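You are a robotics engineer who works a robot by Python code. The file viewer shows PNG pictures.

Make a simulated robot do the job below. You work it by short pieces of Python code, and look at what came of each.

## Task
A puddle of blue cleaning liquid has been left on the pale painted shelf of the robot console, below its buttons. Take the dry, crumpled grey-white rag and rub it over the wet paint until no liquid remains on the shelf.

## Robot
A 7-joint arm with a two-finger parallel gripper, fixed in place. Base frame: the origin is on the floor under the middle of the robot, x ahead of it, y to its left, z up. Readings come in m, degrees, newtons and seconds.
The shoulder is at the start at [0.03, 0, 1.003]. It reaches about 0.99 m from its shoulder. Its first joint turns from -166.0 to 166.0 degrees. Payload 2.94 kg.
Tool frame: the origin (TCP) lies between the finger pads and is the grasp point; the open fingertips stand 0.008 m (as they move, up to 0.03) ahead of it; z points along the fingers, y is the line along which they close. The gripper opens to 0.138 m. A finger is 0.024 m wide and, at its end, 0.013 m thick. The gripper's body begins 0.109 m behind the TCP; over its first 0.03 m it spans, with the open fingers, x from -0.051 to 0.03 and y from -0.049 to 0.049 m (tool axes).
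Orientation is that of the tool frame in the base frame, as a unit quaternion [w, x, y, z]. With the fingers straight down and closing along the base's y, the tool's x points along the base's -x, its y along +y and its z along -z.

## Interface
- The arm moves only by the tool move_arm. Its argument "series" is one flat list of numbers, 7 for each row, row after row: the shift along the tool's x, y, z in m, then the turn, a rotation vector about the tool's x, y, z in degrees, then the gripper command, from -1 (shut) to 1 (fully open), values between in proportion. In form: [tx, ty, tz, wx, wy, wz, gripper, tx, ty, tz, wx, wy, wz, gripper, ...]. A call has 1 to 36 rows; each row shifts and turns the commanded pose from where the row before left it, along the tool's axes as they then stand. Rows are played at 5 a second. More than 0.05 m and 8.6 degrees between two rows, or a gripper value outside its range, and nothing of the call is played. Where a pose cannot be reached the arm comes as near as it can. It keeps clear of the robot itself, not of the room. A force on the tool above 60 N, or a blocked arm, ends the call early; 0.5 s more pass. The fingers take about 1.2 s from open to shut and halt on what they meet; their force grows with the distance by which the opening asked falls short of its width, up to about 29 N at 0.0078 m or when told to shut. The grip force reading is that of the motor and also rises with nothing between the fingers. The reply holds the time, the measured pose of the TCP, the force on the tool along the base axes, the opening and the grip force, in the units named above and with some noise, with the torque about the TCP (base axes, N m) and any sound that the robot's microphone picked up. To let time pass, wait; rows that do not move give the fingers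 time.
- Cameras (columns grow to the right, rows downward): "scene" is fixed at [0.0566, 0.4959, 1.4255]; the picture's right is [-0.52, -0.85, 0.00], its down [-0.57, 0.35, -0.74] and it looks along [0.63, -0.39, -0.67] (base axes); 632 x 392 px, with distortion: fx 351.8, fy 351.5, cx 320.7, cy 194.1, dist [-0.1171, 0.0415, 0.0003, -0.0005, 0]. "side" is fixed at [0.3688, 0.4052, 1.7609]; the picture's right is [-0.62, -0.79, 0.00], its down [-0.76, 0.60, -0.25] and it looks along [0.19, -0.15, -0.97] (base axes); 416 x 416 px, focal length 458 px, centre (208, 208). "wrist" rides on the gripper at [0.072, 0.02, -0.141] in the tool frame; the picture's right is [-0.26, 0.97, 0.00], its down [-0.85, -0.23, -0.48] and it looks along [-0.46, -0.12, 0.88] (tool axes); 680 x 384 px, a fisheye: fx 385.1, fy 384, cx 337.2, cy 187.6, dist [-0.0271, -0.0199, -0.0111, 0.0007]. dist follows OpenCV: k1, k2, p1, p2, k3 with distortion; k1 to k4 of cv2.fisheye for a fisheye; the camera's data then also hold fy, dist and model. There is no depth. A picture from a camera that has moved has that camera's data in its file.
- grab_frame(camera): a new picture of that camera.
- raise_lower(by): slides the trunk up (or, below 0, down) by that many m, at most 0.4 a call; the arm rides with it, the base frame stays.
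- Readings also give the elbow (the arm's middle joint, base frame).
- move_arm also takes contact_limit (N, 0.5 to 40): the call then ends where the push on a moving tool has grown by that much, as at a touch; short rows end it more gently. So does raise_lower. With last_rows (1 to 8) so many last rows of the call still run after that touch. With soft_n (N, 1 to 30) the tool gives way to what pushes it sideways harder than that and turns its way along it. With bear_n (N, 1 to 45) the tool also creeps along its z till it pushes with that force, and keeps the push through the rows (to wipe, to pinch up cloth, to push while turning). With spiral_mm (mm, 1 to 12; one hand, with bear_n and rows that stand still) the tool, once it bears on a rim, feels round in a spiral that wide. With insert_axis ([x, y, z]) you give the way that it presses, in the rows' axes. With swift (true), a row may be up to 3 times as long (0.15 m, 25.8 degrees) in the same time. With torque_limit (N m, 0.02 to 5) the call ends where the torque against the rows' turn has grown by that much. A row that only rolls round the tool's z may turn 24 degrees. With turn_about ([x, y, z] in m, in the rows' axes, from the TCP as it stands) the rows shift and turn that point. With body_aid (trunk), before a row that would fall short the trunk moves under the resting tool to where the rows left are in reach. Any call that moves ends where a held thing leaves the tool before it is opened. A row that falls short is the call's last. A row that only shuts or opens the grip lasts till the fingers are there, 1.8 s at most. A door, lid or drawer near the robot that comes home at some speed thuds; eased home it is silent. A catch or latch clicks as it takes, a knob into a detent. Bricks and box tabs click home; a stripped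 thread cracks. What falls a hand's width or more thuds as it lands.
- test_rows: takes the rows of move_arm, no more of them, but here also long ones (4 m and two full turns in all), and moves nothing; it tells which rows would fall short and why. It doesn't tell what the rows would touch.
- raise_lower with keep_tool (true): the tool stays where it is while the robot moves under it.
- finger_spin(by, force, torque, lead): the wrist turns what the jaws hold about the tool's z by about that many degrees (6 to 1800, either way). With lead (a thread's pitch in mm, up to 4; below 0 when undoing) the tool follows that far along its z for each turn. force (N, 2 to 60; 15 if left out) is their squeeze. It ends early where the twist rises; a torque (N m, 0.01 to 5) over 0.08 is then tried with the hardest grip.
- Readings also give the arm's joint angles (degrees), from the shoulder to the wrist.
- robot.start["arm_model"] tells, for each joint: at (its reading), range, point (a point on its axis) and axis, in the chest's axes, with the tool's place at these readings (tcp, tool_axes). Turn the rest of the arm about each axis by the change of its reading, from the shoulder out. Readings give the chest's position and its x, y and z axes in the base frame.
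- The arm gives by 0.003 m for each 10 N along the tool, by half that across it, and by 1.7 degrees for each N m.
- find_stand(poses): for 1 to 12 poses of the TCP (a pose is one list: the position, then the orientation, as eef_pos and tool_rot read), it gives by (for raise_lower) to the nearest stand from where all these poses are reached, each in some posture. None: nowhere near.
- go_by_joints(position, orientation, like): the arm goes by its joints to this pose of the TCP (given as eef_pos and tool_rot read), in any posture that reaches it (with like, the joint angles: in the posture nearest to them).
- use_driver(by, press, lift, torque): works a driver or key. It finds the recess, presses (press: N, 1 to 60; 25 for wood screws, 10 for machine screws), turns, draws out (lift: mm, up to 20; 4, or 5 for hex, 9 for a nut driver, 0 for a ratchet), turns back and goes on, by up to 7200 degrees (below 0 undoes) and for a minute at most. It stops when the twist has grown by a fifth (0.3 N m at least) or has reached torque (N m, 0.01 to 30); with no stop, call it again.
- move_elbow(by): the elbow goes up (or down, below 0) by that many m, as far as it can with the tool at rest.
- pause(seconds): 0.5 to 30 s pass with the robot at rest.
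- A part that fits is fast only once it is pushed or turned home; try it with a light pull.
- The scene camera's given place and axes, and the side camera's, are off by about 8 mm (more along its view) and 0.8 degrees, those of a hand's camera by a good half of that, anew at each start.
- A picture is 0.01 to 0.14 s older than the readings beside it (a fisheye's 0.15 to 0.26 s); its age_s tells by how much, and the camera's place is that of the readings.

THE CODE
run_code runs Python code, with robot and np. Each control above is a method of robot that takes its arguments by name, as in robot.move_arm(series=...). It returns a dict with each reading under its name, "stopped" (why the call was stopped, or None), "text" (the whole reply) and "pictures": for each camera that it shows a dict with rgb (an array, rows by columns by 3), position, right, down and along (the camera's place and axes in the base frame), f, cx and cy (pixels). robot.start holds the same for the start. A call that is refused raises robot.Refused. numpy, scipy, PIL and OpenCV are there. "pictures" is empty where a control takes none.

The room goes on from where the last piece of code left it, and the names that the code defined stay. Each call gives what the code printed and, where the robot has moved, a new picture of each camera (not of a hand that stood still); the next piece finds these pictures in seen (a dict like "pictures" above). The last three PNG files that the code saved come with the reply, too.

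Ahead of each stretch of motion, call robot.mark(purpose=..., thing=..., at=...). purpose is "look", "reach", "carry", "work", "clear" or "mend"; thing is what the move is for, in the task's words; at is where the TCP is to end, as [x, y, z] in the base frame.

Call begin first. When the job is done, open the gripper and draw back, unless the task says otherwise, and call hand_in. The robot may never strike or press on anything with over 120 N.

Request:
begin()

```text
The code runs in /workdir/runs/start0.
time_s: 0.0
eef_pos: [0.4737, -0.019, 1.0975]
tool_rot: [0.0, 0.0, 1.0, 0.0]
contact_force: [0.0, -0.2, 0.3]
ft_torque: [0.01, 0.0, 0.0]
grip_width: 0.1379
grasp_force: 0.1
joint angles: [1.5, 9.6, -1.2, 83.3, 0.2, 87.1, -2.8]
elbow: [0.1248, -0.0038, 1.3553]
trunk travel left (down, up): [-0.224, 0.23]
chest position: [0.0, -0.0005, 1.0027]
chest axes: [[1.0, 0.0004, 0.0], [-0.0004, 1.0, 0.0], [0.0, 0.0, 1.0]]
at 0 s; pictures: scene, wrist, side
```

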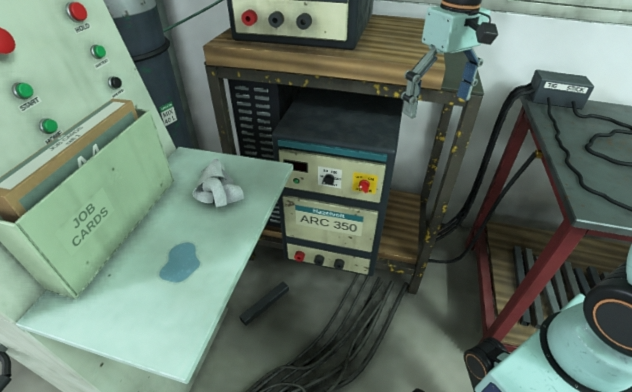

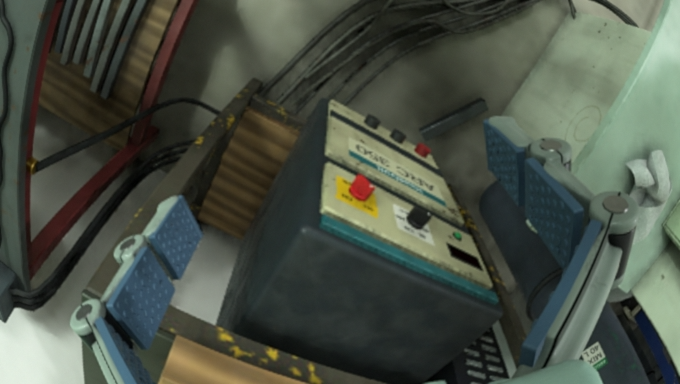

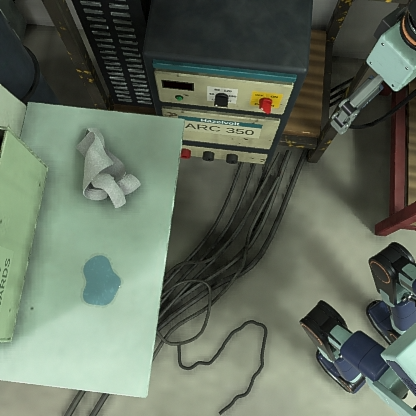

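```python
import cv2
from PIL import Image
S=robot.start
print(S.keys())
for k,p in S['pictures'].items():
    print(k,{a:(b if a!='rgb' else b.shape) for a,b in p.items()})
print(S['arm_model'])
def crop(p,box,s,name):
    im=Image.fromarray(p['rgb']).crop(box)
    im=im.resize((im.width*s,im.height*s),Image.BICUBIC); im.save(name)
crop(S['pictures']['scene'],(0,100,330,392),4,'a.png')
crop(S['pictures']['side'],(0,80,220,416),4,'b.png')
```

```text
dict_keys(['stopped', 'text', 'time_s', 'eef_pos', 'tool_rot', 'contact_force', 'ft_torque', 'grip_width', 'grasp_force', 'joint angles', 'elbow', 'trunk travel left (down, up)', 'chest position', 'chest axes', 'pictures', 'arm_model'])
scene {'position': array([0.0566, 0.4959, 1.4255]), 'right': array([-0.5218, -0.8531,  0.    ]), 'down': array([-0.5713,  0.3494, -0.7427]), 'along': array([ 0.6335, -0.3875, -0.6697]), 'f': 351.8, 'cx': 320.7, 'cy': 194.1, 'fy': 351.5, 'dist': array([-0.1171,  0.0415,  0.0003, -0.0005,  0.    ]), 'model': 'radial', 'age_s': 0.086, 'rgb': (392, 632, 3)}
wrist {'position': array([ 4.0190e-01, -1.1000e-03,  1.2378e+00]), 'right': array([ 2.608e-01,  9.654e-01, -5.000e-04]), 'down': array([ 0.8485, -0.229 ,  0.477 ]), 'along': array([ 0.4604, -0.1248, -0.8789]), 'f': 385.1, 'cx': 337.2, 'cy': 187.6, 'fy': 384.0, 'dist': array([-0.0271, -0.0199, -0.0111,  0.0007]), 'model': 'fisheye', 'age_s': 0.221, 'rgb': (384, 680, 3)}
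side {'position': array([0.3688, 0.4052, 1.7609]), 'right': array([-0.6191, -0.7853,  0.    ]), 'down': array([-0.7608,  0.5997, -0.2479]), 'along': array([ 0.1946, -0.1534, -0.9688]), 'f': 458.5, 'cx': 208.0, 'cy': 208.0, 'age_s': 0.066, 'rgb': (416, 416, 3)}
{'at': [1.51, 9.58, -1.24, 83.31, 0.21, 87.1, -2.77], 'range': [[-164.0, 164.0], [-84.0, 118.0], [-147.0, 147.0], [2.0, 147.0], [-164.0, 164.0], [-115.0, 115.0], [-172.0, 172.0]], 'point': [[0.03, 0.0, -0.14], [0.03, 0.0, 0.0], [0.048, -0.0005, 0.1065], [0.1236, -0.0032, 0.3493], [0.2371, -0.0085, 0.3778], [0.4745, -0.0199, 0.3658], [0.4745, -0.0199, 0.2958]], 'axis': [[0.0, 0.0, -1.0], [0.0263, 0.9997, 0.0], [0.1664, -0.0044, 0.986], [0.0477, 0.9989, -0.0036], [0.9976, -0.0478, -0.0505], [0.0478, 0.9989, 0.0], [0.0, 0.0, -1.0]], 'slides': [False, False, False, False, False, False, False], 'tcp': [0.4745, -0.0199, 0.0938], 'tool_axes': [[-1.0, -0.0004, 0.0], [-0.0004, 1.0, 0.0], [0.0, 0.0, -1.0]]}
at 0 s; pictures: a.png, b.png
```

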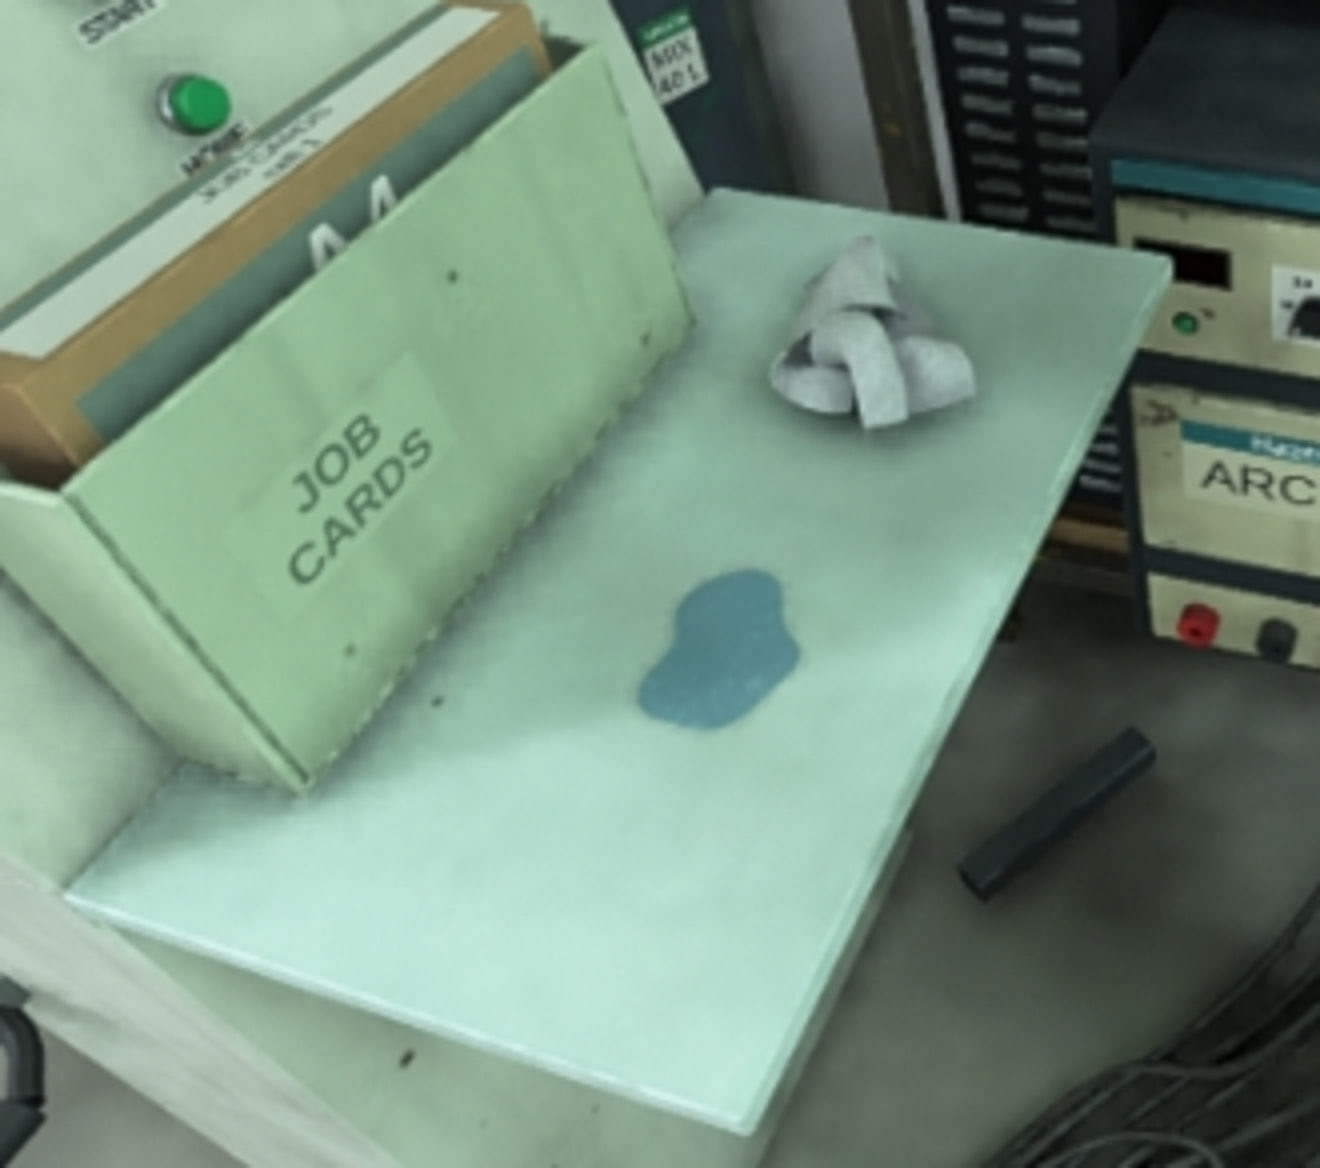

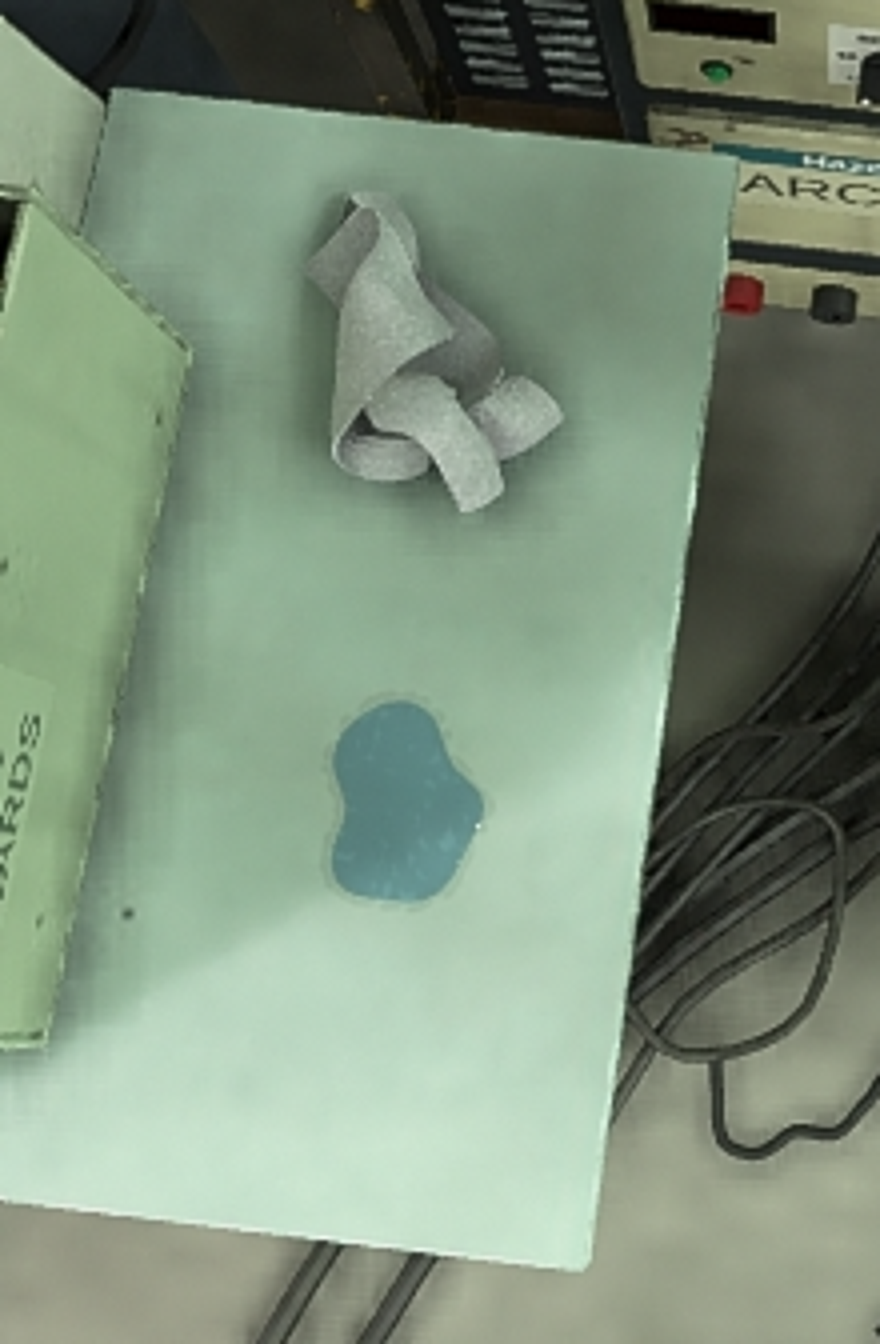

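```python
def ray(p,u,v):
    K=np.array([[p['f'],0,p['cx']],[0,p.get('fy',p['f']),p['cy']],[0,0,1]])
    pt=np.array([[[u,v]]],float)
    m=p.get('model')
    if m=='fisheye': x,y=cv2.fisheye.undistortPoints(pt,K,np.array(p['dist']))[0,0]
    elif m: x,y=cv2.undistortPointsIter(pt,K,np.array(p['dist']),None,None,(3,100,1e-9))[0,0]
    else: x,y=(u-p['cx'])/p['f'],(v-p['cy'])/p['f']
    d=x*np.array(p['right'])+y*np.array(p['down'])+np.array(p['along'])
    return np.array(p['position']),d/np.linalg.norm(d)
def proj(p,P):
    P=np.atleast_2d(P)-p['position']
    c=np.stack([P@p['right'],P@p['down'],P@p['along']],1)
    K=np.array([[p['f'],0,p['cx']],[0,p.get('fy',p['f']),p['cy']],[0,0,1]])
    m=p.get('model')
    if m=='fisheye': return cv2.fisheye.projectPoints(c[:,None,:],np.zeros(3),np.zeros(3),K,np.array(p['dist']))[0][:,0]
    return cv2.projectPoints(c,np.zeros(3),np.zeros(3),K,np.array(p['dist']) if m else None)[0][:,0]
def tri(*rs):
    A=np.zeros((3,3));b=np.zeros(3)
    for o,d in rs:
        M=np.eye(3)-np.outer(d,d);A+=M;b+=M@o
    P=np.linalg.solve(A,b)
    return P,[float(np.linalg.norm(np.cross(P-o,d))) for o,d in rs]
def onz(p,u,v,z):
    o,d=ray(p,u,v);return o+d*(z-o[2])/d[2]
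np.set_printoptions(precision=4,suppress=True)
P0=S['pictures'];sc,sd,wr=P0['scene'],P0['side'],P0['wrist']
A=lambda u,v:((u+.5)/4-.5,(v+.5)/4-.5+100)
B=lambda u,v:((u+.5)/4-.5,(v+.5)/4-.5+80)
pairs={'far front':((1170,258),(738,158)),'far back':((713,188),(112,89)),'near front':((750,1125),(588,1268)),
'dot':((437,701),(127,913)),'boxfar':((694,322),(191,356)),'boxnear':((305,788),(45,1045)),'boxtopfar':((598,45),(30,190)),
'ragtip':((866,428),(464,513)),'ragtip2':((906,420),(503,489)),'ragR':((975,390),(564,416)),'ragfar':((868,238),(355,194)),'ragcorner':((893,310),(453,335)),'puddleR':((800,655),(484,808))}
for k,(a,b) in pairs.items():
    print(k,*tri(ray(sc,*A(*a)),ray(sd,*B(*b))))
crop(wr,(560,100,680,300),5,'a.png')
```

```text
far front [0.7328 0.1769 0.8611] [0.005084538367249774, 0.005084538367249813]
far back [0.9693 0.4184 0.8687] [0.0032778957640570614, 0.0032778957640569764]
near front [0.3383 0.5749 0.8425] [0.0004973126474502497, 0.0004973126474503496]
dot [0.6035 0.6507 0.8631] [2.9422223247535974e-05, 2.9422223247174077e-05]
boxfar [0.8132 0.4675 0.8765] [0.003227750832205498, 0.0032277508322054306]
boxnear [0.5738 0.7108 0.8729] [6.327674006085039e-05, 6.327674006082546e-05]
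boxtopfar [0.818  0.4665 1.0675] [0.0023592239652074636, 0.002359223965207383]
ragtip [0.6578 0.4063 0.8824] [0.0031995055382914943, 0.003199505538291602]
ragtip2 [0.6573 0.3838 0.8777] [0.0033576471673519813, 0.003357647167351865]
ragR [0.6733 0.3367 0.8659] [0.003164353546228024, 0.0031643535462280645]
ragfar [0.8303 0.3491 0.8836] [0.006106527609630086, 0.006106527609630142]
ragcorner [0.7319 0.3592 0.8962] [0.0013655291559150529, 0.001365529155915077]
puddleR [0.5375 0.4852 0.8651] [0.0021766472908404037, 0.0021766472908402515]
at 0 s; pictures: a.png
```

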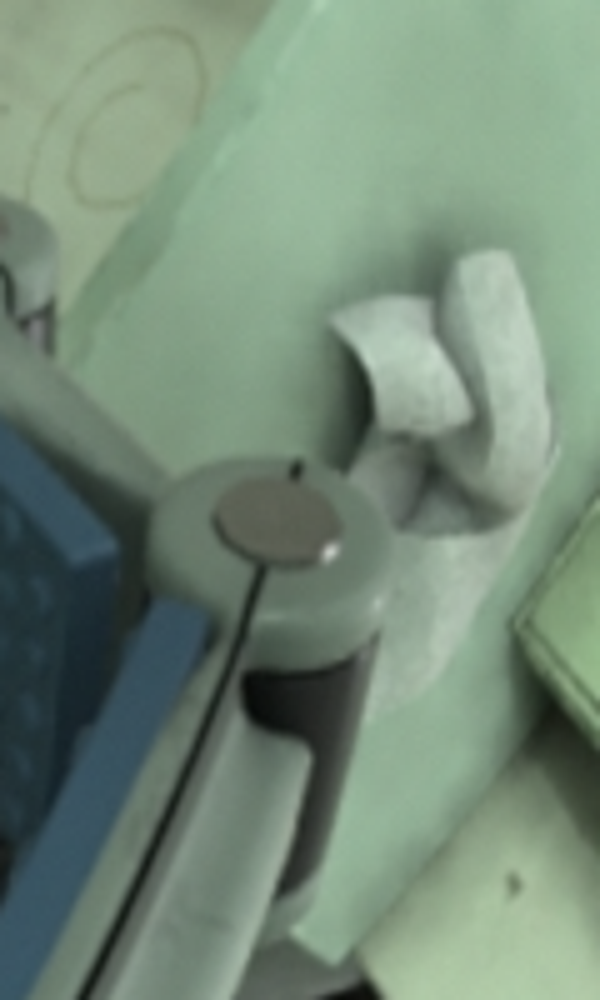

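```python
C=lambda u,v:((u+.5)/5-.5+560,(v+.5)/5-.5+100)
for k,c in {'boxfar':(516,626),'far back':(338,964),'ragR':(330,318),'ragtip':(510,252),'ragtip2':(458,257)}.items():
    a,b=pairs[k]
    print(k,*tri(ray(sc,*A(*a)),ray(sd,*B(*b)),ray(wr,*C(*c))))
e1=onz(sd,*B(738,158),.86);e2=onz(sd,*B(588,1268),.86);print(e1,e2)
f1=onz(sc,*A(1170,258),.86);f2=onz(sc,*A(750,1125),.86);print(f1,f2)
U=(e1-e2+f1-f2);U/=np.linalg.norm(U);N=np.cross([0,0,1],U);print(U,N,e1@N,e2@N,e1@U,e2@U)
def W(u,n,z): return u*U+n*N+np.array([0,0,z])
def top(p,z=.86,ur=(-.22,.44),nr=(.6,1.0),res=.0006,grid=True):
    us=np.arange(ur[0],ur[1],res);ns=np.arange(nr[1],nr[0],-res)
    uu,nn=np.meshgrid(us,ns)
    P=uu[...,None]*U+nn[...,None]*N+[0,0,z]
    px=proj(p,P.reshape(-1,3)).reshape(*uu.shape,2).astype(np.float32)
    im=cv2.remap(p['rgb'],px[...,0],px[...,1],cv2.INTER_CUBIC)
    if grid:
        for u in np.arange(-.4,.6,.05):
            x=int((u-ur[0])/res);cv2.line(im,(x,0),(x,12),(255,0,0));cv2.putText(im,'%.2f'%u,(x+2,24),0,.4,(255,0,0))
            for n in np.arange(.4,1.1,.05): cv2.circle(im,(x,int((nr[1]-n)/res)),1,(255,0,0),-1)
        for n in np.arange(.4,1.1,.05):
            y=int((nr[1]-n)/res);cv2.putText(im,'%.2f'%n,(2,y),0,.4,(255,0,0))
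    return im
Image.fromarray(np.vstack([top(sc),top(sd)])).save('a.png')
```

```text
boxfar [0.8174 0.4674 0.8673] [0.005400730543394262, 0.004042687808724324, 0.005211980414489346]
far back [0.9706 0.4188 0.8623] [0.0057208470007146526, 0.004275494635078623, 0.007156971308783348]
ragR [0.6698 0.3372 0.8655] [0.003706270494458857, 0.005010855944788894, 0.005886109558970729]
ragtip [0.6557 0.4064 0.8805] [0.0037965158306761094, 0.004478429644347307, 0.0051101898640255865]
ragtip2 [0.6549 0.3839 0.8763] [0.003852231477281625, 0.004731420858772875, 0.005238562222873254]
[0.735  0.1814 0.86  ] [0.3389 0.5722 0.86  ]
[0.7326 0.1713 0.86  ] [0.3298 0.572  0.86  ]
[ 0.7104 -0.7038  0.    ] [ 0.7038  0.7104 -0.    ] 0.646149830936528 0.6449957333981036 0.3945561939193099 -0.16187618026762657
at 0 s; pictures: a.png
```

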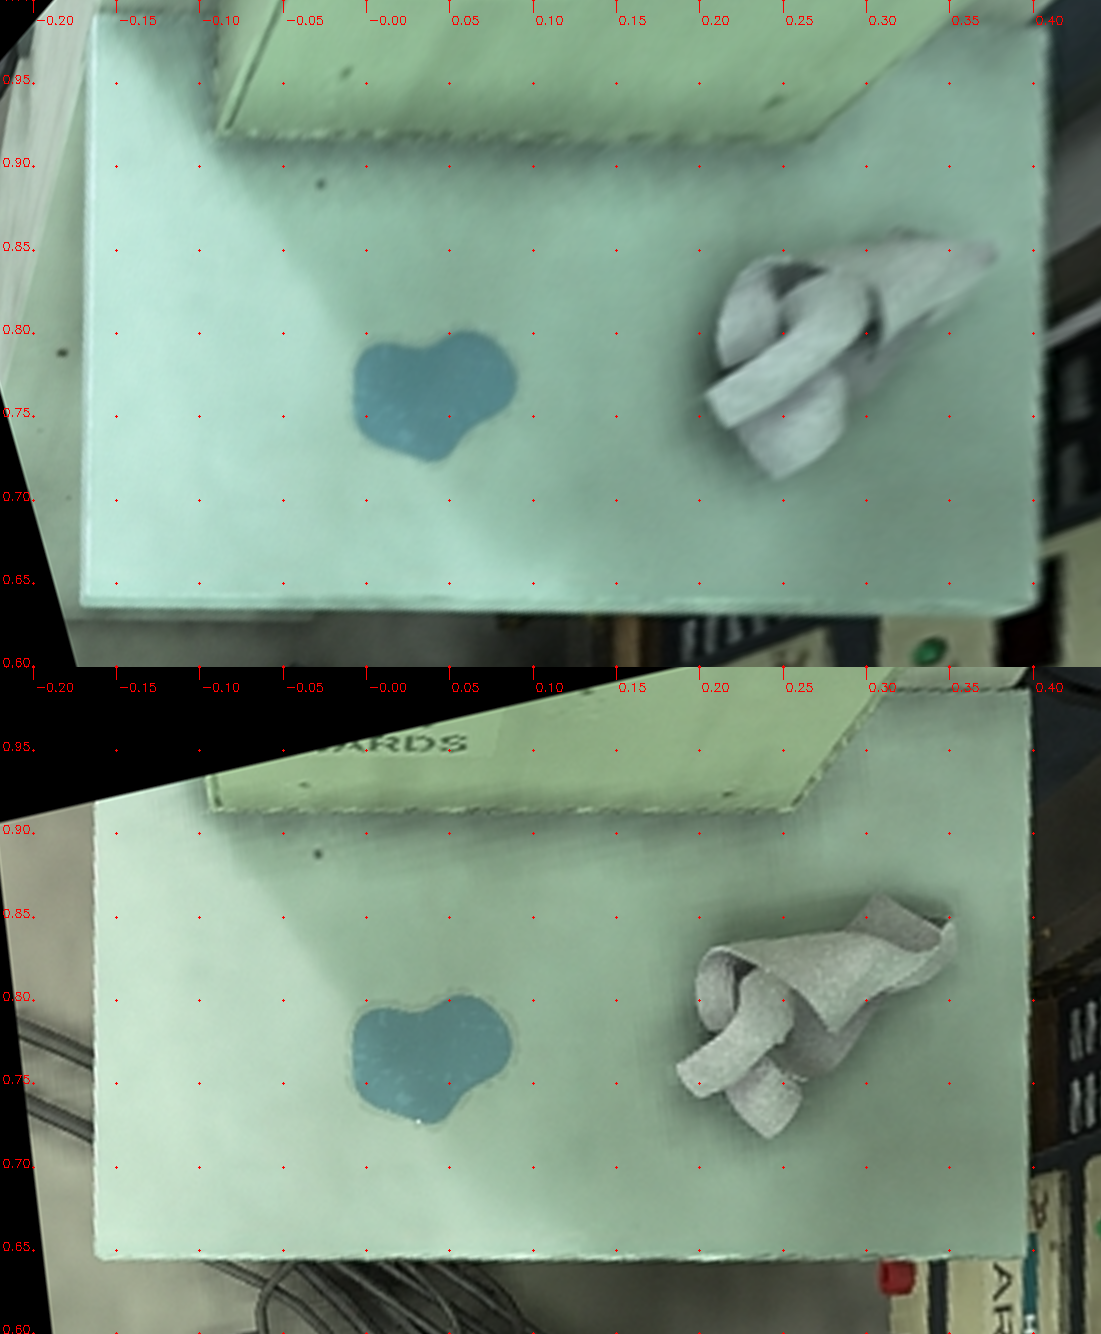

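```python
from scipy.spatial.transform import Rotation as Rot, Slerp
def q2R(q): return Rot.from_quat([q[1],q[2],q[3],q[0]])
def R2q(R): x,y,z,w=R.as_quat(); return [float(w),float(x),float(y),float(z)]
def ori(az,lean): return Rot.from_euler('z',az,degrees=True)*Rot.from_euler('y',180-lean,degrees=True)
def rows_from(p0,R0,poses):
    rows=[];p,R=np.array(p0),R0
    for p1,R1,g in poses:
        rows+=list(R.inv().apply(p1-p))+list((R.inv()*R1).as_rotvec(degrees=True))+[g]
        p,R=np.array(p1),R1
    return [float(x) for x in rows]
def ease(n): t=np.arange(1,n+1)/n; return t*t*(3-2*t)
def line(p0,R0,p1,R1,n,g0,g1=None,via=None):
    if g1 is None:g1=g0
    sl=Slerp([0,1],Rot.concatenate([R0,R1]));p0=np.array(p0);p1=np.array(p1)
    via=(p0+p1)/2 if via is None else np.array(via)
    return [((1-s)**2*p0+2*s*(1-s)*via+s*s*p1,sl(min(s,1)),g0+(g1-g0)*s) for s in ease(n)]
cur=S
def pose(r): return np.array(r['eef_pos']),q2R(r['tool_rot'])
p0,R0=pose(cur)
G=W(.25,.79,.89);print(G)
for az,lean in [(0,20),(0,25),(0,30),(-10,30),(10,25),(10,30)]:
    R1=ori(az,lean)
    pre=G-0.11*R1.apply([0,0,1])
    ps=[(pre,R1,1),(G,R1,1),(W(.1,.81,.89),R1,1),(W(-.04,.81,.89),R1,1),(W(-.04,.72,.89),R1,1)]
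    print(az,lean,robot.test_rows(series=rows_from(p0,R0,ps))['text'])
    print('   ',robot.find_stand(poses=[list(map(float,p))+R2q(R) for p,R,g in ps])['text'])
```

```text
[0.7336 0.3853 0.89  ]
0 20 would fall short: row 1, 2, 3, 4 (row 1: the arm is stretched; short by 0.033 m and 1.0 degrees; another posture of the arm reaches the last pose; with body_aid the robot looks for a place from which the rows are in reach)
    by: None
0 25 would fall short: row 3, 4 (row 3: the arm is stretched; short by 0.057 m and 0.0 degrees; another posture of the arm reaches the last pose; with body_aid the robot looks for a place from which the rows are in reach)
    by: None
0 30 would fall short: row 4 (row 4: the arm is stretched; short by 0.033 m and 0.0 degrees; another posture of the arm reaches the last pose; with body_aid the robot looks for a place from which the rows are in reach)
    by: None
-10 30 would fall short: row 3, 4 (row 3: the arm is stretched; short by 0.057 m and 0.0 degrees; another posture of the arm reaches the last pose; with body_aid the robot looks for a place from which the rows are in reach)
    by: None
10 25 would fall short: row 4 (row 4: the arm is stretched; short by 0.023 m and 0.0 degrees; another posture of the arm reaches the last pose; with body_aid the robot looks for a place from which the rows are in reach)
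    by: None
10 30 every row is in reach
    by: None
at 0 s; pictures: scene, wrist, side
```

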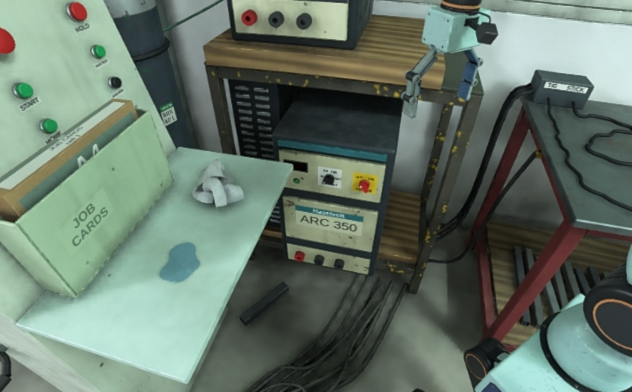

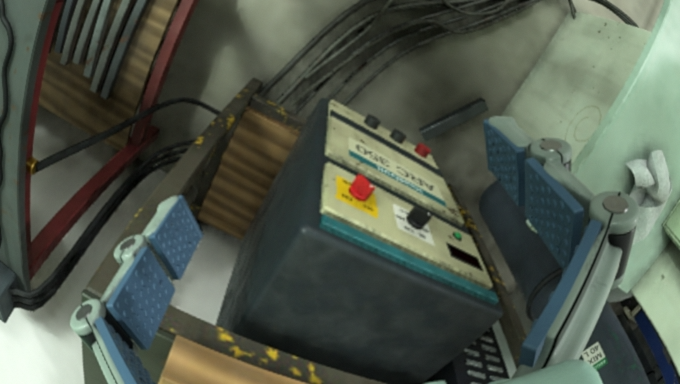

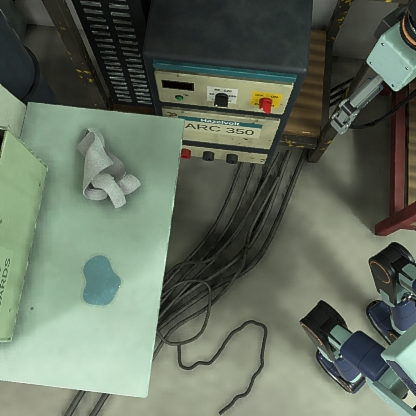

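```python
Rg=ori(10,30)
G=W(.245,.79,.89)
pre=G-0.11*Rg.apply([0,0,1])
ps=line(p0,R0,pre,Rg,18,1,via=[.56,.30,1.09])
rows=rows_from(p0,R0,ps)
print(np.abs(np.linalg.norm(np.reshape(rows,(-1,7))[:,:3],axis=1)).max(), robot.test_rows(series=rows)['text'])
robot.mark(purpose='reach',thing='rag',at=[float(x) for x in pre])
cur=robot.move_arm(series=rows);print(cur['text'],pre)
```

```text
0.0411382474157501 every row is in reach
time_s: 4.0
eef_pos: [0.676, 0.3787, 0.9854]
tool_rot: [0.258, -0.084, 0.962, 0.021]
contact_force: [-0.3, 0.2, -1.2]
ft_torque: [-0.03, -0.04, 0.01]
grip_width: 0.1379
grasp_force: 0.1
joint angles: [-32.1, 43.6, 5.5, 55.4, -19.8, 55.0, 32.9]
elbow: [0.2597, 0.1482, 1.2418]
joints allow a turn about the tool's z of: [160.0, -220.0]
trunk travel left (down, up): [-0.224, 0.23]
chest position: [0.0, -0.0005, 1.0027]
chest axes: [[1.0, 0.0, 0.0001], [0.0, 1.0, 0.0], [-0.0001, 0.0, 1.0]] [0.6759 0.3793 0.9853]
at 4 s; pictures: scene, wrist, side
```

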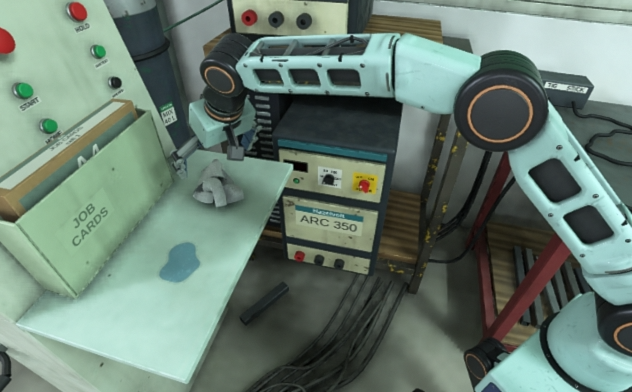

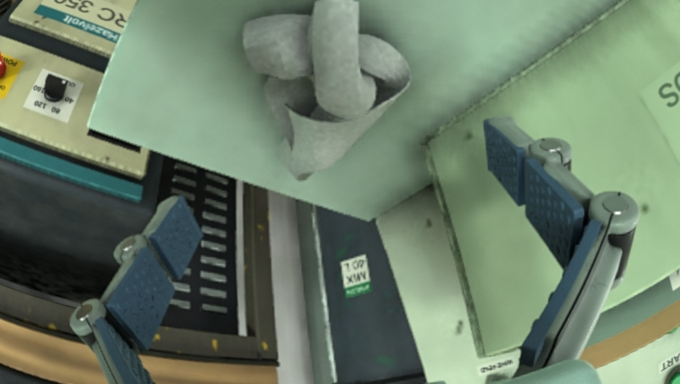

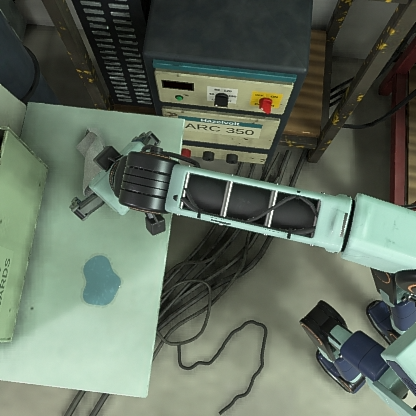

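```python
P1=dict(seen);w1=P1['wrist']
crop(w1,(200,0,480,240),4,'a.png')
crop(sc,(180,145,260,220),12,'b.png')
crop(sd,(65,115,150,220),10,'c.png')
print(proj(w1,[G,W(.245,.79,.86)]))
```

```text
[[338.2287 108.1626]
 [332.7077  79.3422]]
at 4 s; pictures: a.png, b.png, c.png
```

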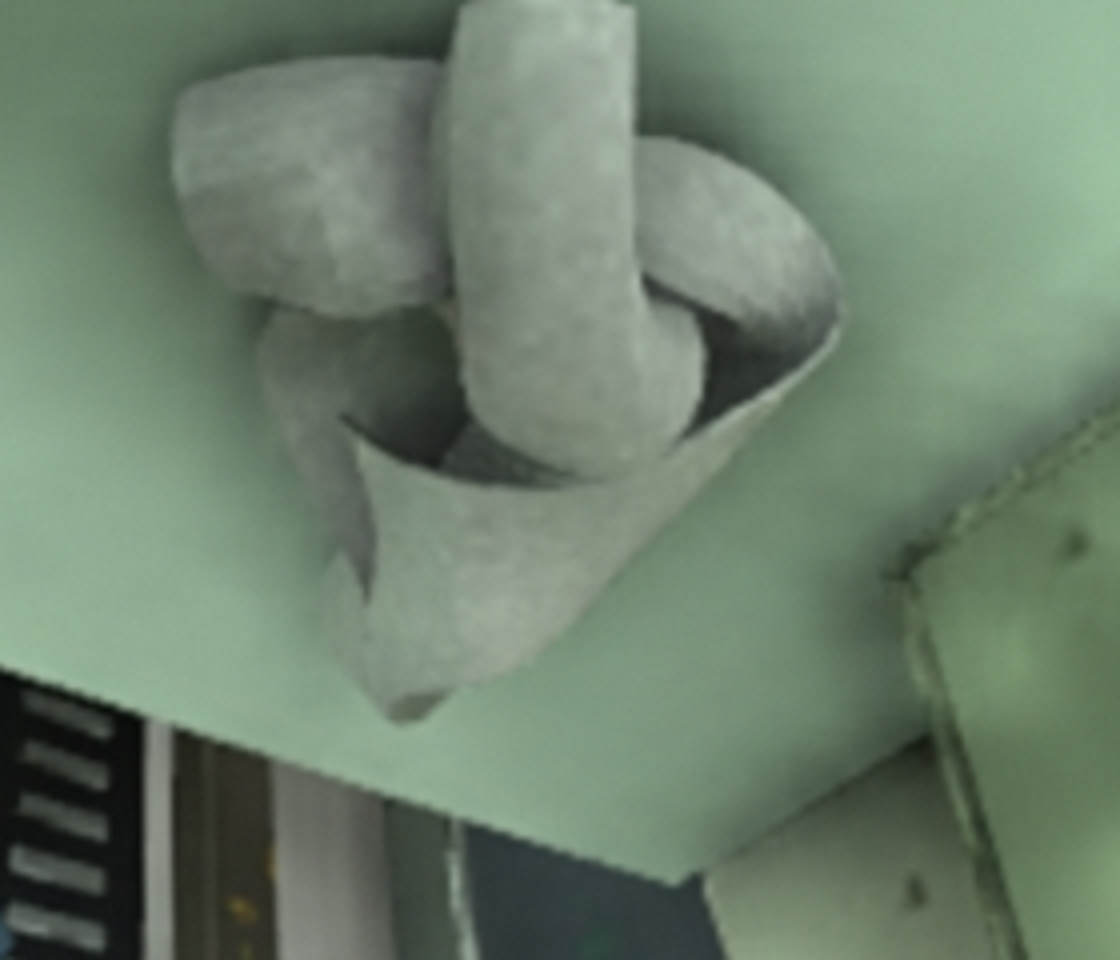

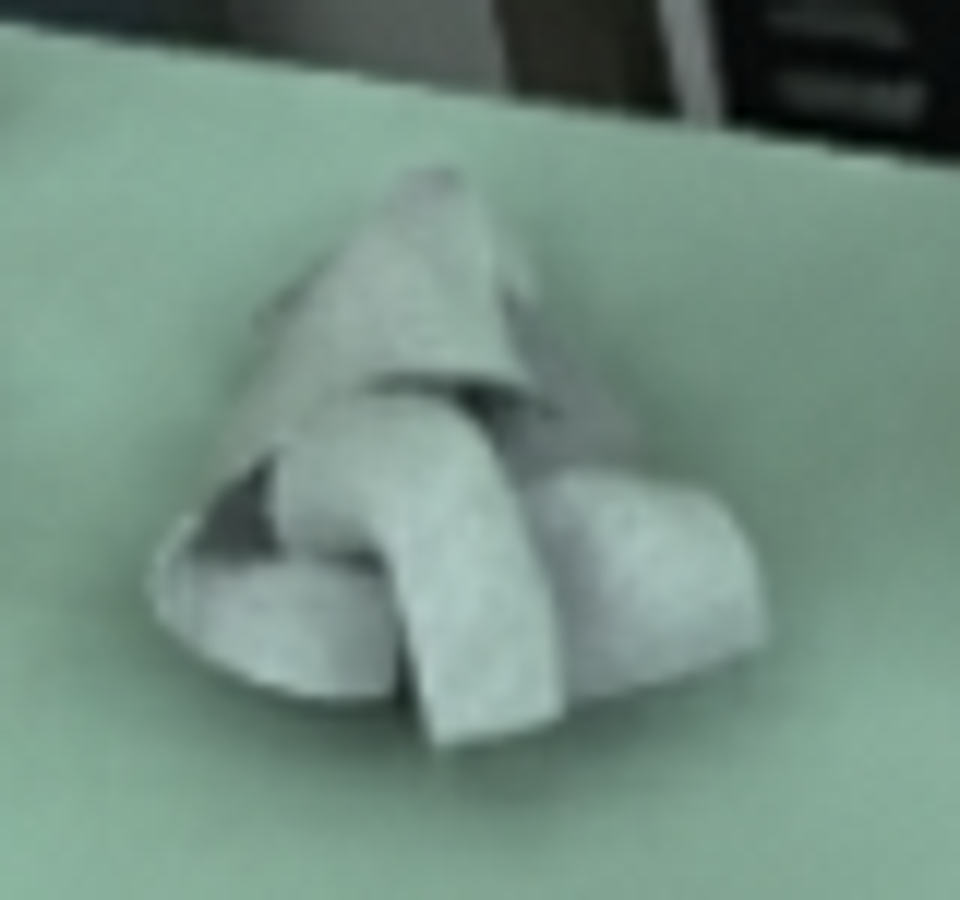

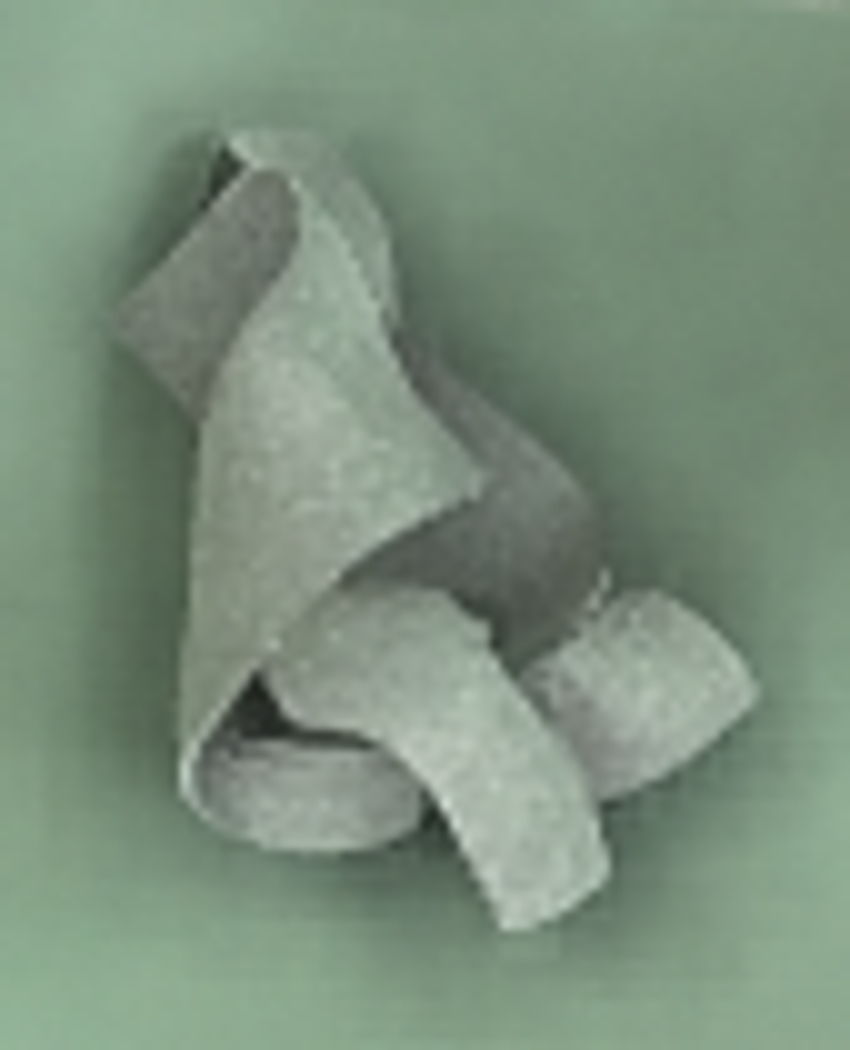

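```python
D=lambda u,v:((u+.5)/4-.5+200,(v+.5)/4-.5)
E=lambda u,v:((u+.5)/12-.5+180,(v+.5)/12-.5+145)
F=lambda u,v:((u+.5)/10-.5+65,(v+.5)/10-.5+115)
def un(P): return np.array([P@U,P@N,P[2]])
obs={'boxfar':(D(908,572),A(694,322),B(191,356),C(516,626)),
'farback':(D(676,885),A(713,188),B(112,89),C(338,964)),
'farfront':((87,127),A(1170,258),B(738,158),None),
'ragcorner':(D(340,418),E(545,398),F(487,487),None),
'ragR':(D(178,97),E(768,640),F(758,690),C(330,318)),
'ragfar':(D(400,722),E(445,168),F(228,135),None),
'ragtip':(D(634,5),E(438,748),F(508,932),C(510,252)),
'ragL':(D(845,310),E(150,580),F(185,790),None),
'ragtop':(D(590,470),E(370,395),F(340,620),None)}
for k,o in obs.items():
    rs=[ray(p,*x) for p,x in zip((w1,sc,sd,wr),o) if x is not None]
    P,e=tri(*rs);print(k,un(P),np.round(e,4),'w+side',un(tri(rs[0],rs[2])[0]),'w+scene',un(tri(rs[0],rs[1])[0]))
Image.fromarray(np.vstack([top(w1,z=.875,ur=(.1,.44),nr=(.68,.92),res=.0004),top(sd,z=.875,ur=(.1,.44),nr=(.68,.92),res=.0004)])).save('a.png')
# check the fixed cameras against the hand
p1,R1=pose(cur)
tips=[p1+R1.apply([x,y,.008]) for x in(-.012,.012) for y in(-.069,.069)]
for nm,k,box,s in(('b.png','side',(50,110,200,260),6),('c.png','scene',(150,80,300,220),6)):
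    im=np.array(Image.fromarray(P1[k]['rgb']).crop(box).resize(((box[2]-box[0])*s,(box[3]-box[1])*s),Image.BICUBIC))
    for u,v in proj(P1[k],tips): cv2.circle(im,(int((u+.5-box[0])*s),int((v+.5-box[1])*s)),3,(255,0,0),-1)
    Image.fromarray(im).save(nm)
print(proj(w1,tips))
```

```text
boxfar [0.2513 0.9078 0.866 ] [0.0029 0.0066 0.0037 0.0042] w+side [0.2525 0.9144 0.8586] w+scene [0.2438 0.8953 0.8782]
farback [0.3955 0.9816 0.8597] [0.0035 0.0072 0.0045 0.006 ] w+side [0.4019 0.9906 0.8503] w+scene [0.3994 0.9822 0.8593]
farfront [0.3979 0.6419 0.8566] [0.0027 0.0058 0.0049] w+side [0.3959 0.644  0.8556] w+scene [0.4096 0.6413 0.8481]
ragcorner [0.2719 0.7687 0.8844] [0.0071 0.0053 0.0051] w+side [0.2801 0.7765 0.8633] w+scene [0.2323 0.7378 0.9278]
ragR [0.2383 0.711  0.8641] [0.0013 0.0035 0.0059 0.005 ] w+side [0.247  0.7179 0.8451] w+scene [0.2334 0.7063 0.8722]
ragfar [0.3469 0.8353 0.878 ] [0.004  0.0081 0.0072] w+side [0.3494 0.8423 0.8688] w+scene [0.2976 0.7941 0.9211]
ragtip [0.1797 0.7501 0.8798] [0.0017 0.0037 0.0053 0.0046] w+side [0.1864 0.7614 0.8548] w+scene [0.1764 0.744  0.8886]
ragL [0.2007 0.8185 0.8878] [0.0058 0.0045 0.0034] w+side [0.2044 0.8277 0.8698] w+scene [0.1942 0.8082 0.8977]
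ragtop [0.2331 0.7845 0.9153] [0.0038 0.005  0.0059] w+side [0.2364 0.7915 0.9032] w+scene [0.2213 0.7696 0.9303]
[[207.6544 231.4227]
 [492.7226 164.0152]
 [186.9877 189.9295]
 [487.6674 114.5118]]
at 4 s; pictures: a.png, b.png, c.png
```

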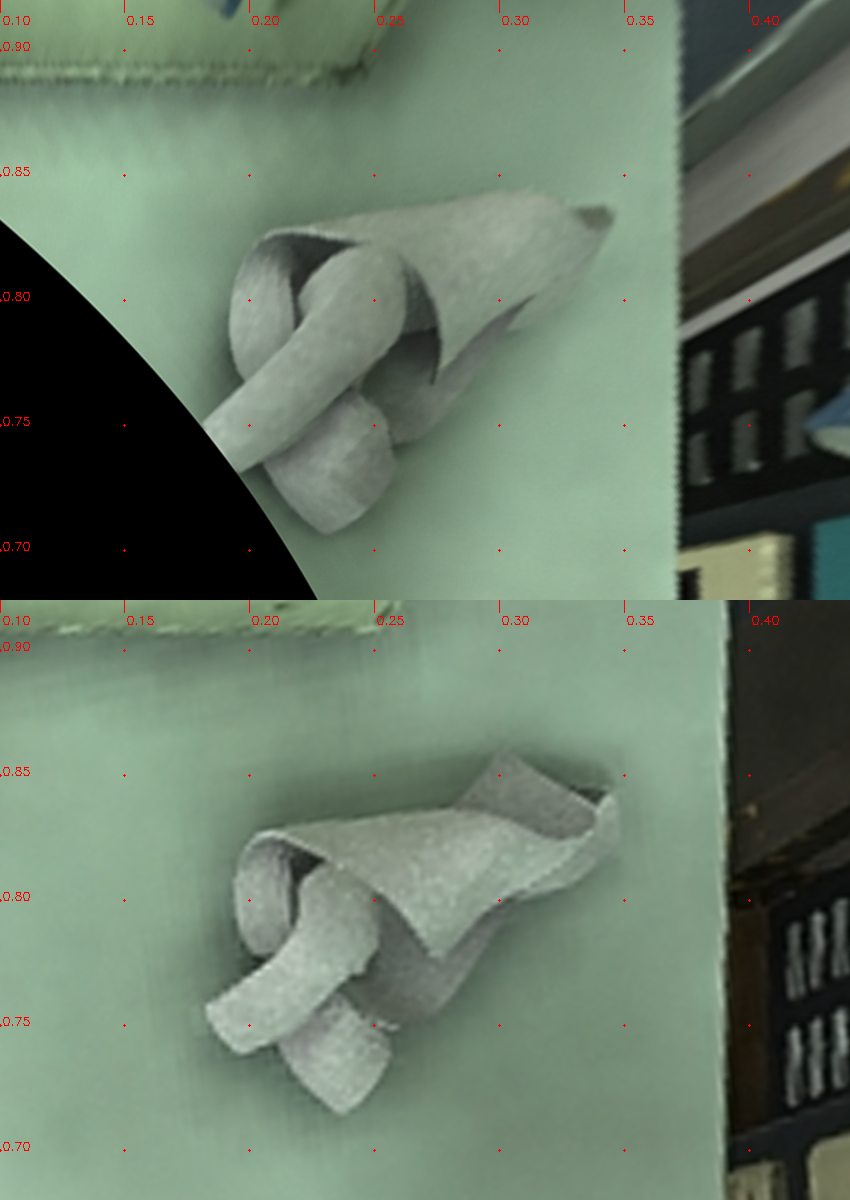

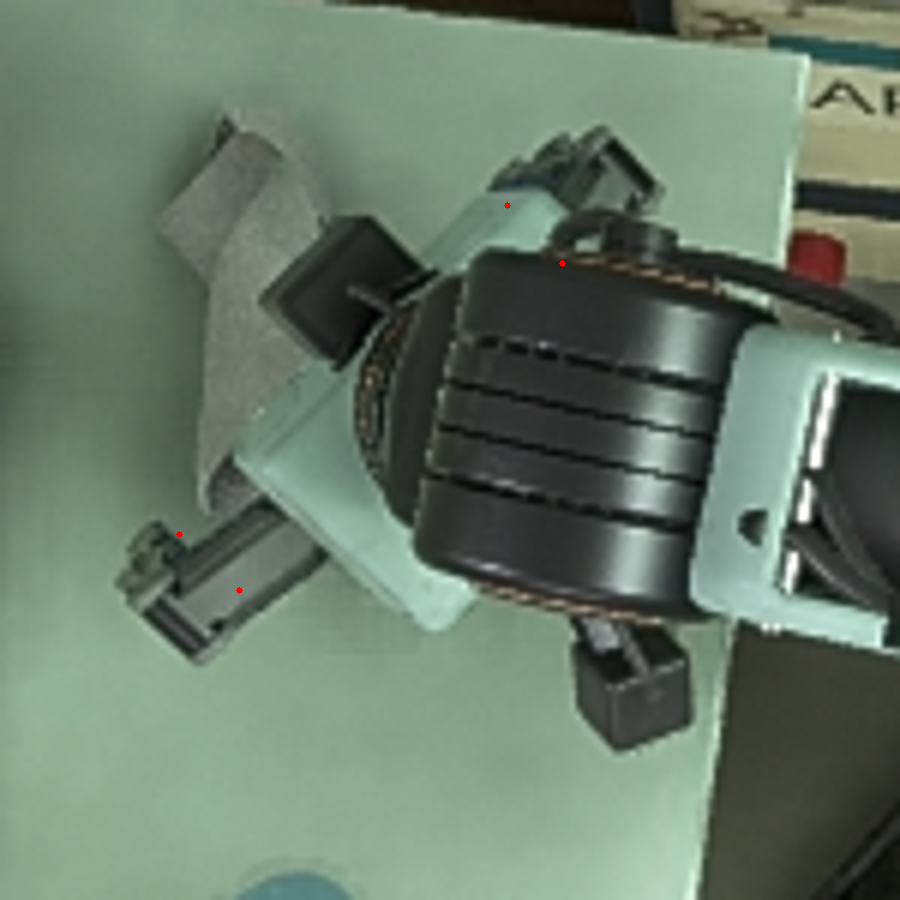

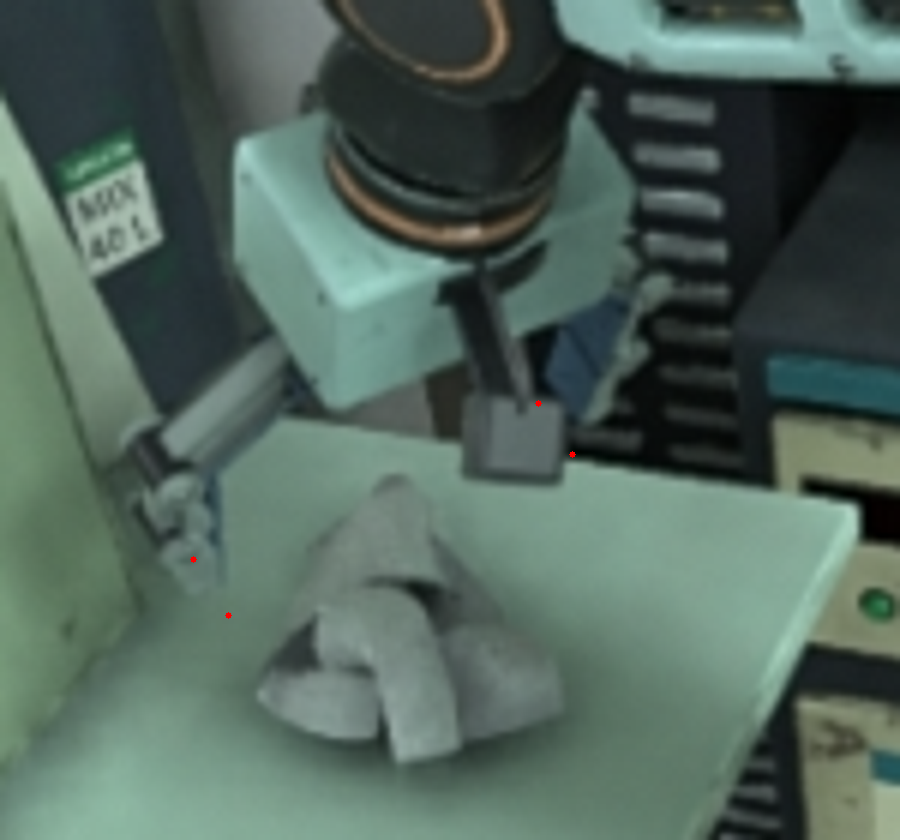

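```python
from scipy.optimize import least_squares
def adj(p,x):
    M=np.stack([p['right'],p['down'],p['along']],1)
    M2=M@Rot.from_rotvec(x[3:]).as_matrix()
    q=dict(p);q['position']=np.array(p['position'])+M@x[:3];q['right'],q['down'],q['along']=M2.T
    return q
O={k:obs[k] for k in['boxfar','farback','farfront','ragcorner','ragR','ragfar','ragtip']}
O['nearfront']=(None,A(750,1125),B(588,1268),None)
O['dot']=(None,A(437,701),B(127,913),None)
O['puddleR']=(None,A(800,655),B(484,808),None)
O['boxnear']=(None,A(305,788),B(45,1045),None)
O['boxtop']=((479,356),A(598,45),B(30,190),None)
flat=['farback','farfront','nearfront','dot','puddleR','boxfar','boxnear']
keys=list(O)
X0=np.concatenate([np.zeros(18),[.86]]+[tri(*[ray(p,*x) for p,x in zip((w1,sc,sd,wr),O[k]) if x is not None])[0] for k in keys])
H=lambda u,v:((u+.5)/6-.5+150,(v+.5)/6-.5+80)
def res(X):
    cams=(adj(w1,X[12:18]),adj(sc,X[:6]),adj(sd,X[6:12]),adj(wr,X[12:18]))
    sg=np.array([.005,.005,.008,.009,.009,.009])
    r=list(X[:6]/sg)+list(X[6:12]/sg)+list(X[12:18]/(sg*.55))
    for i,k in enumerate(keys):
        P=X[19+3*i:22+3*i]
        for c,o in zip(cams,O[k]):
            if o is not None:r+=list((proj(c,P)[0]-o)/.8)
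        if k in flat:r.append((P[2]-X[18])/.001)
    for t,o in zip(tips,[(202,235),(488,168),(181,196),(485,120)]): r+=list((proj(cams[0],t)[0]-o)/4)
    for t,o in zip(tips[2:],[H(578,424),H(222,587)]): r+=list((proj(cams[1],t)[0]-o)/1.5)
    return np.array(r)
sol=least_squares(res,X0,loss='soft_l1',x_scale=.01);X=sol.x
print(X[:18].reshape(3,6),X[18],np.sqrt(np.linalg.inv(sol.jac.T@sol.jac)[18,18]),sol.cost)
for i,k in enumerate(keys):print(k,un(X[19+3*i:22+3*i]))
fix=lambda k,p:adj(p,{'scene':X[:6],'side':X[6:12],'wrist':X[12:18]}[k])
for k in['ragL','ragtop']:
    print(k,un(tri(*[ray(fix(n,p),*x) for n,p,x in zip(('wrist','scene','side'),(w1,sc,sd),obs[k])])[0]))
ZS=X[18]
Image.fromarray(np.vstack([top(fix('scene',sc),ZS),top(fix('side',sd),ZS)])).save('a.png')
```

```text
[[-0.0022  0.0031  0.0107 -0.0057 -0.0034 -0.0046]
 [ 0.0029 -0.0004 -0.0011 -0.0073  0.0035  0.0053]
 [ 0.0025 -0.0026 -0.002  -0.0033 -0.0038  0.0028]] 0.8591270172367391 0.0029815047833971374 24.520573134234557
boxfar [0.2493 0.9106 0.8602]
farback [0.3912 0.9774 0.8587]
farfront [0.3875 0.64   0.8585]
ragcorner [0.2699 0.7664 0.8752]
ragR [0.2347 0.7099 0.8619]
ragfar [0.3404 0.832  0.8762]
ragtip [0.1765 0.7493 0.8771]
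nearfront [-0.1686  0.6388  0.8588]
dot [-0.0333  0.8835  0.8591]
puddleR [0.036  0.7205 0.8594]
boxnear [-0.0959  0.9104  0.8595]
boxtop [0.2531 0.9077 1.0562]
ragL [0.1961 0.8161 0.8848]
ragtop [0.2281 0.7818 0.9126]
at 4 s; pictures: a.png
```

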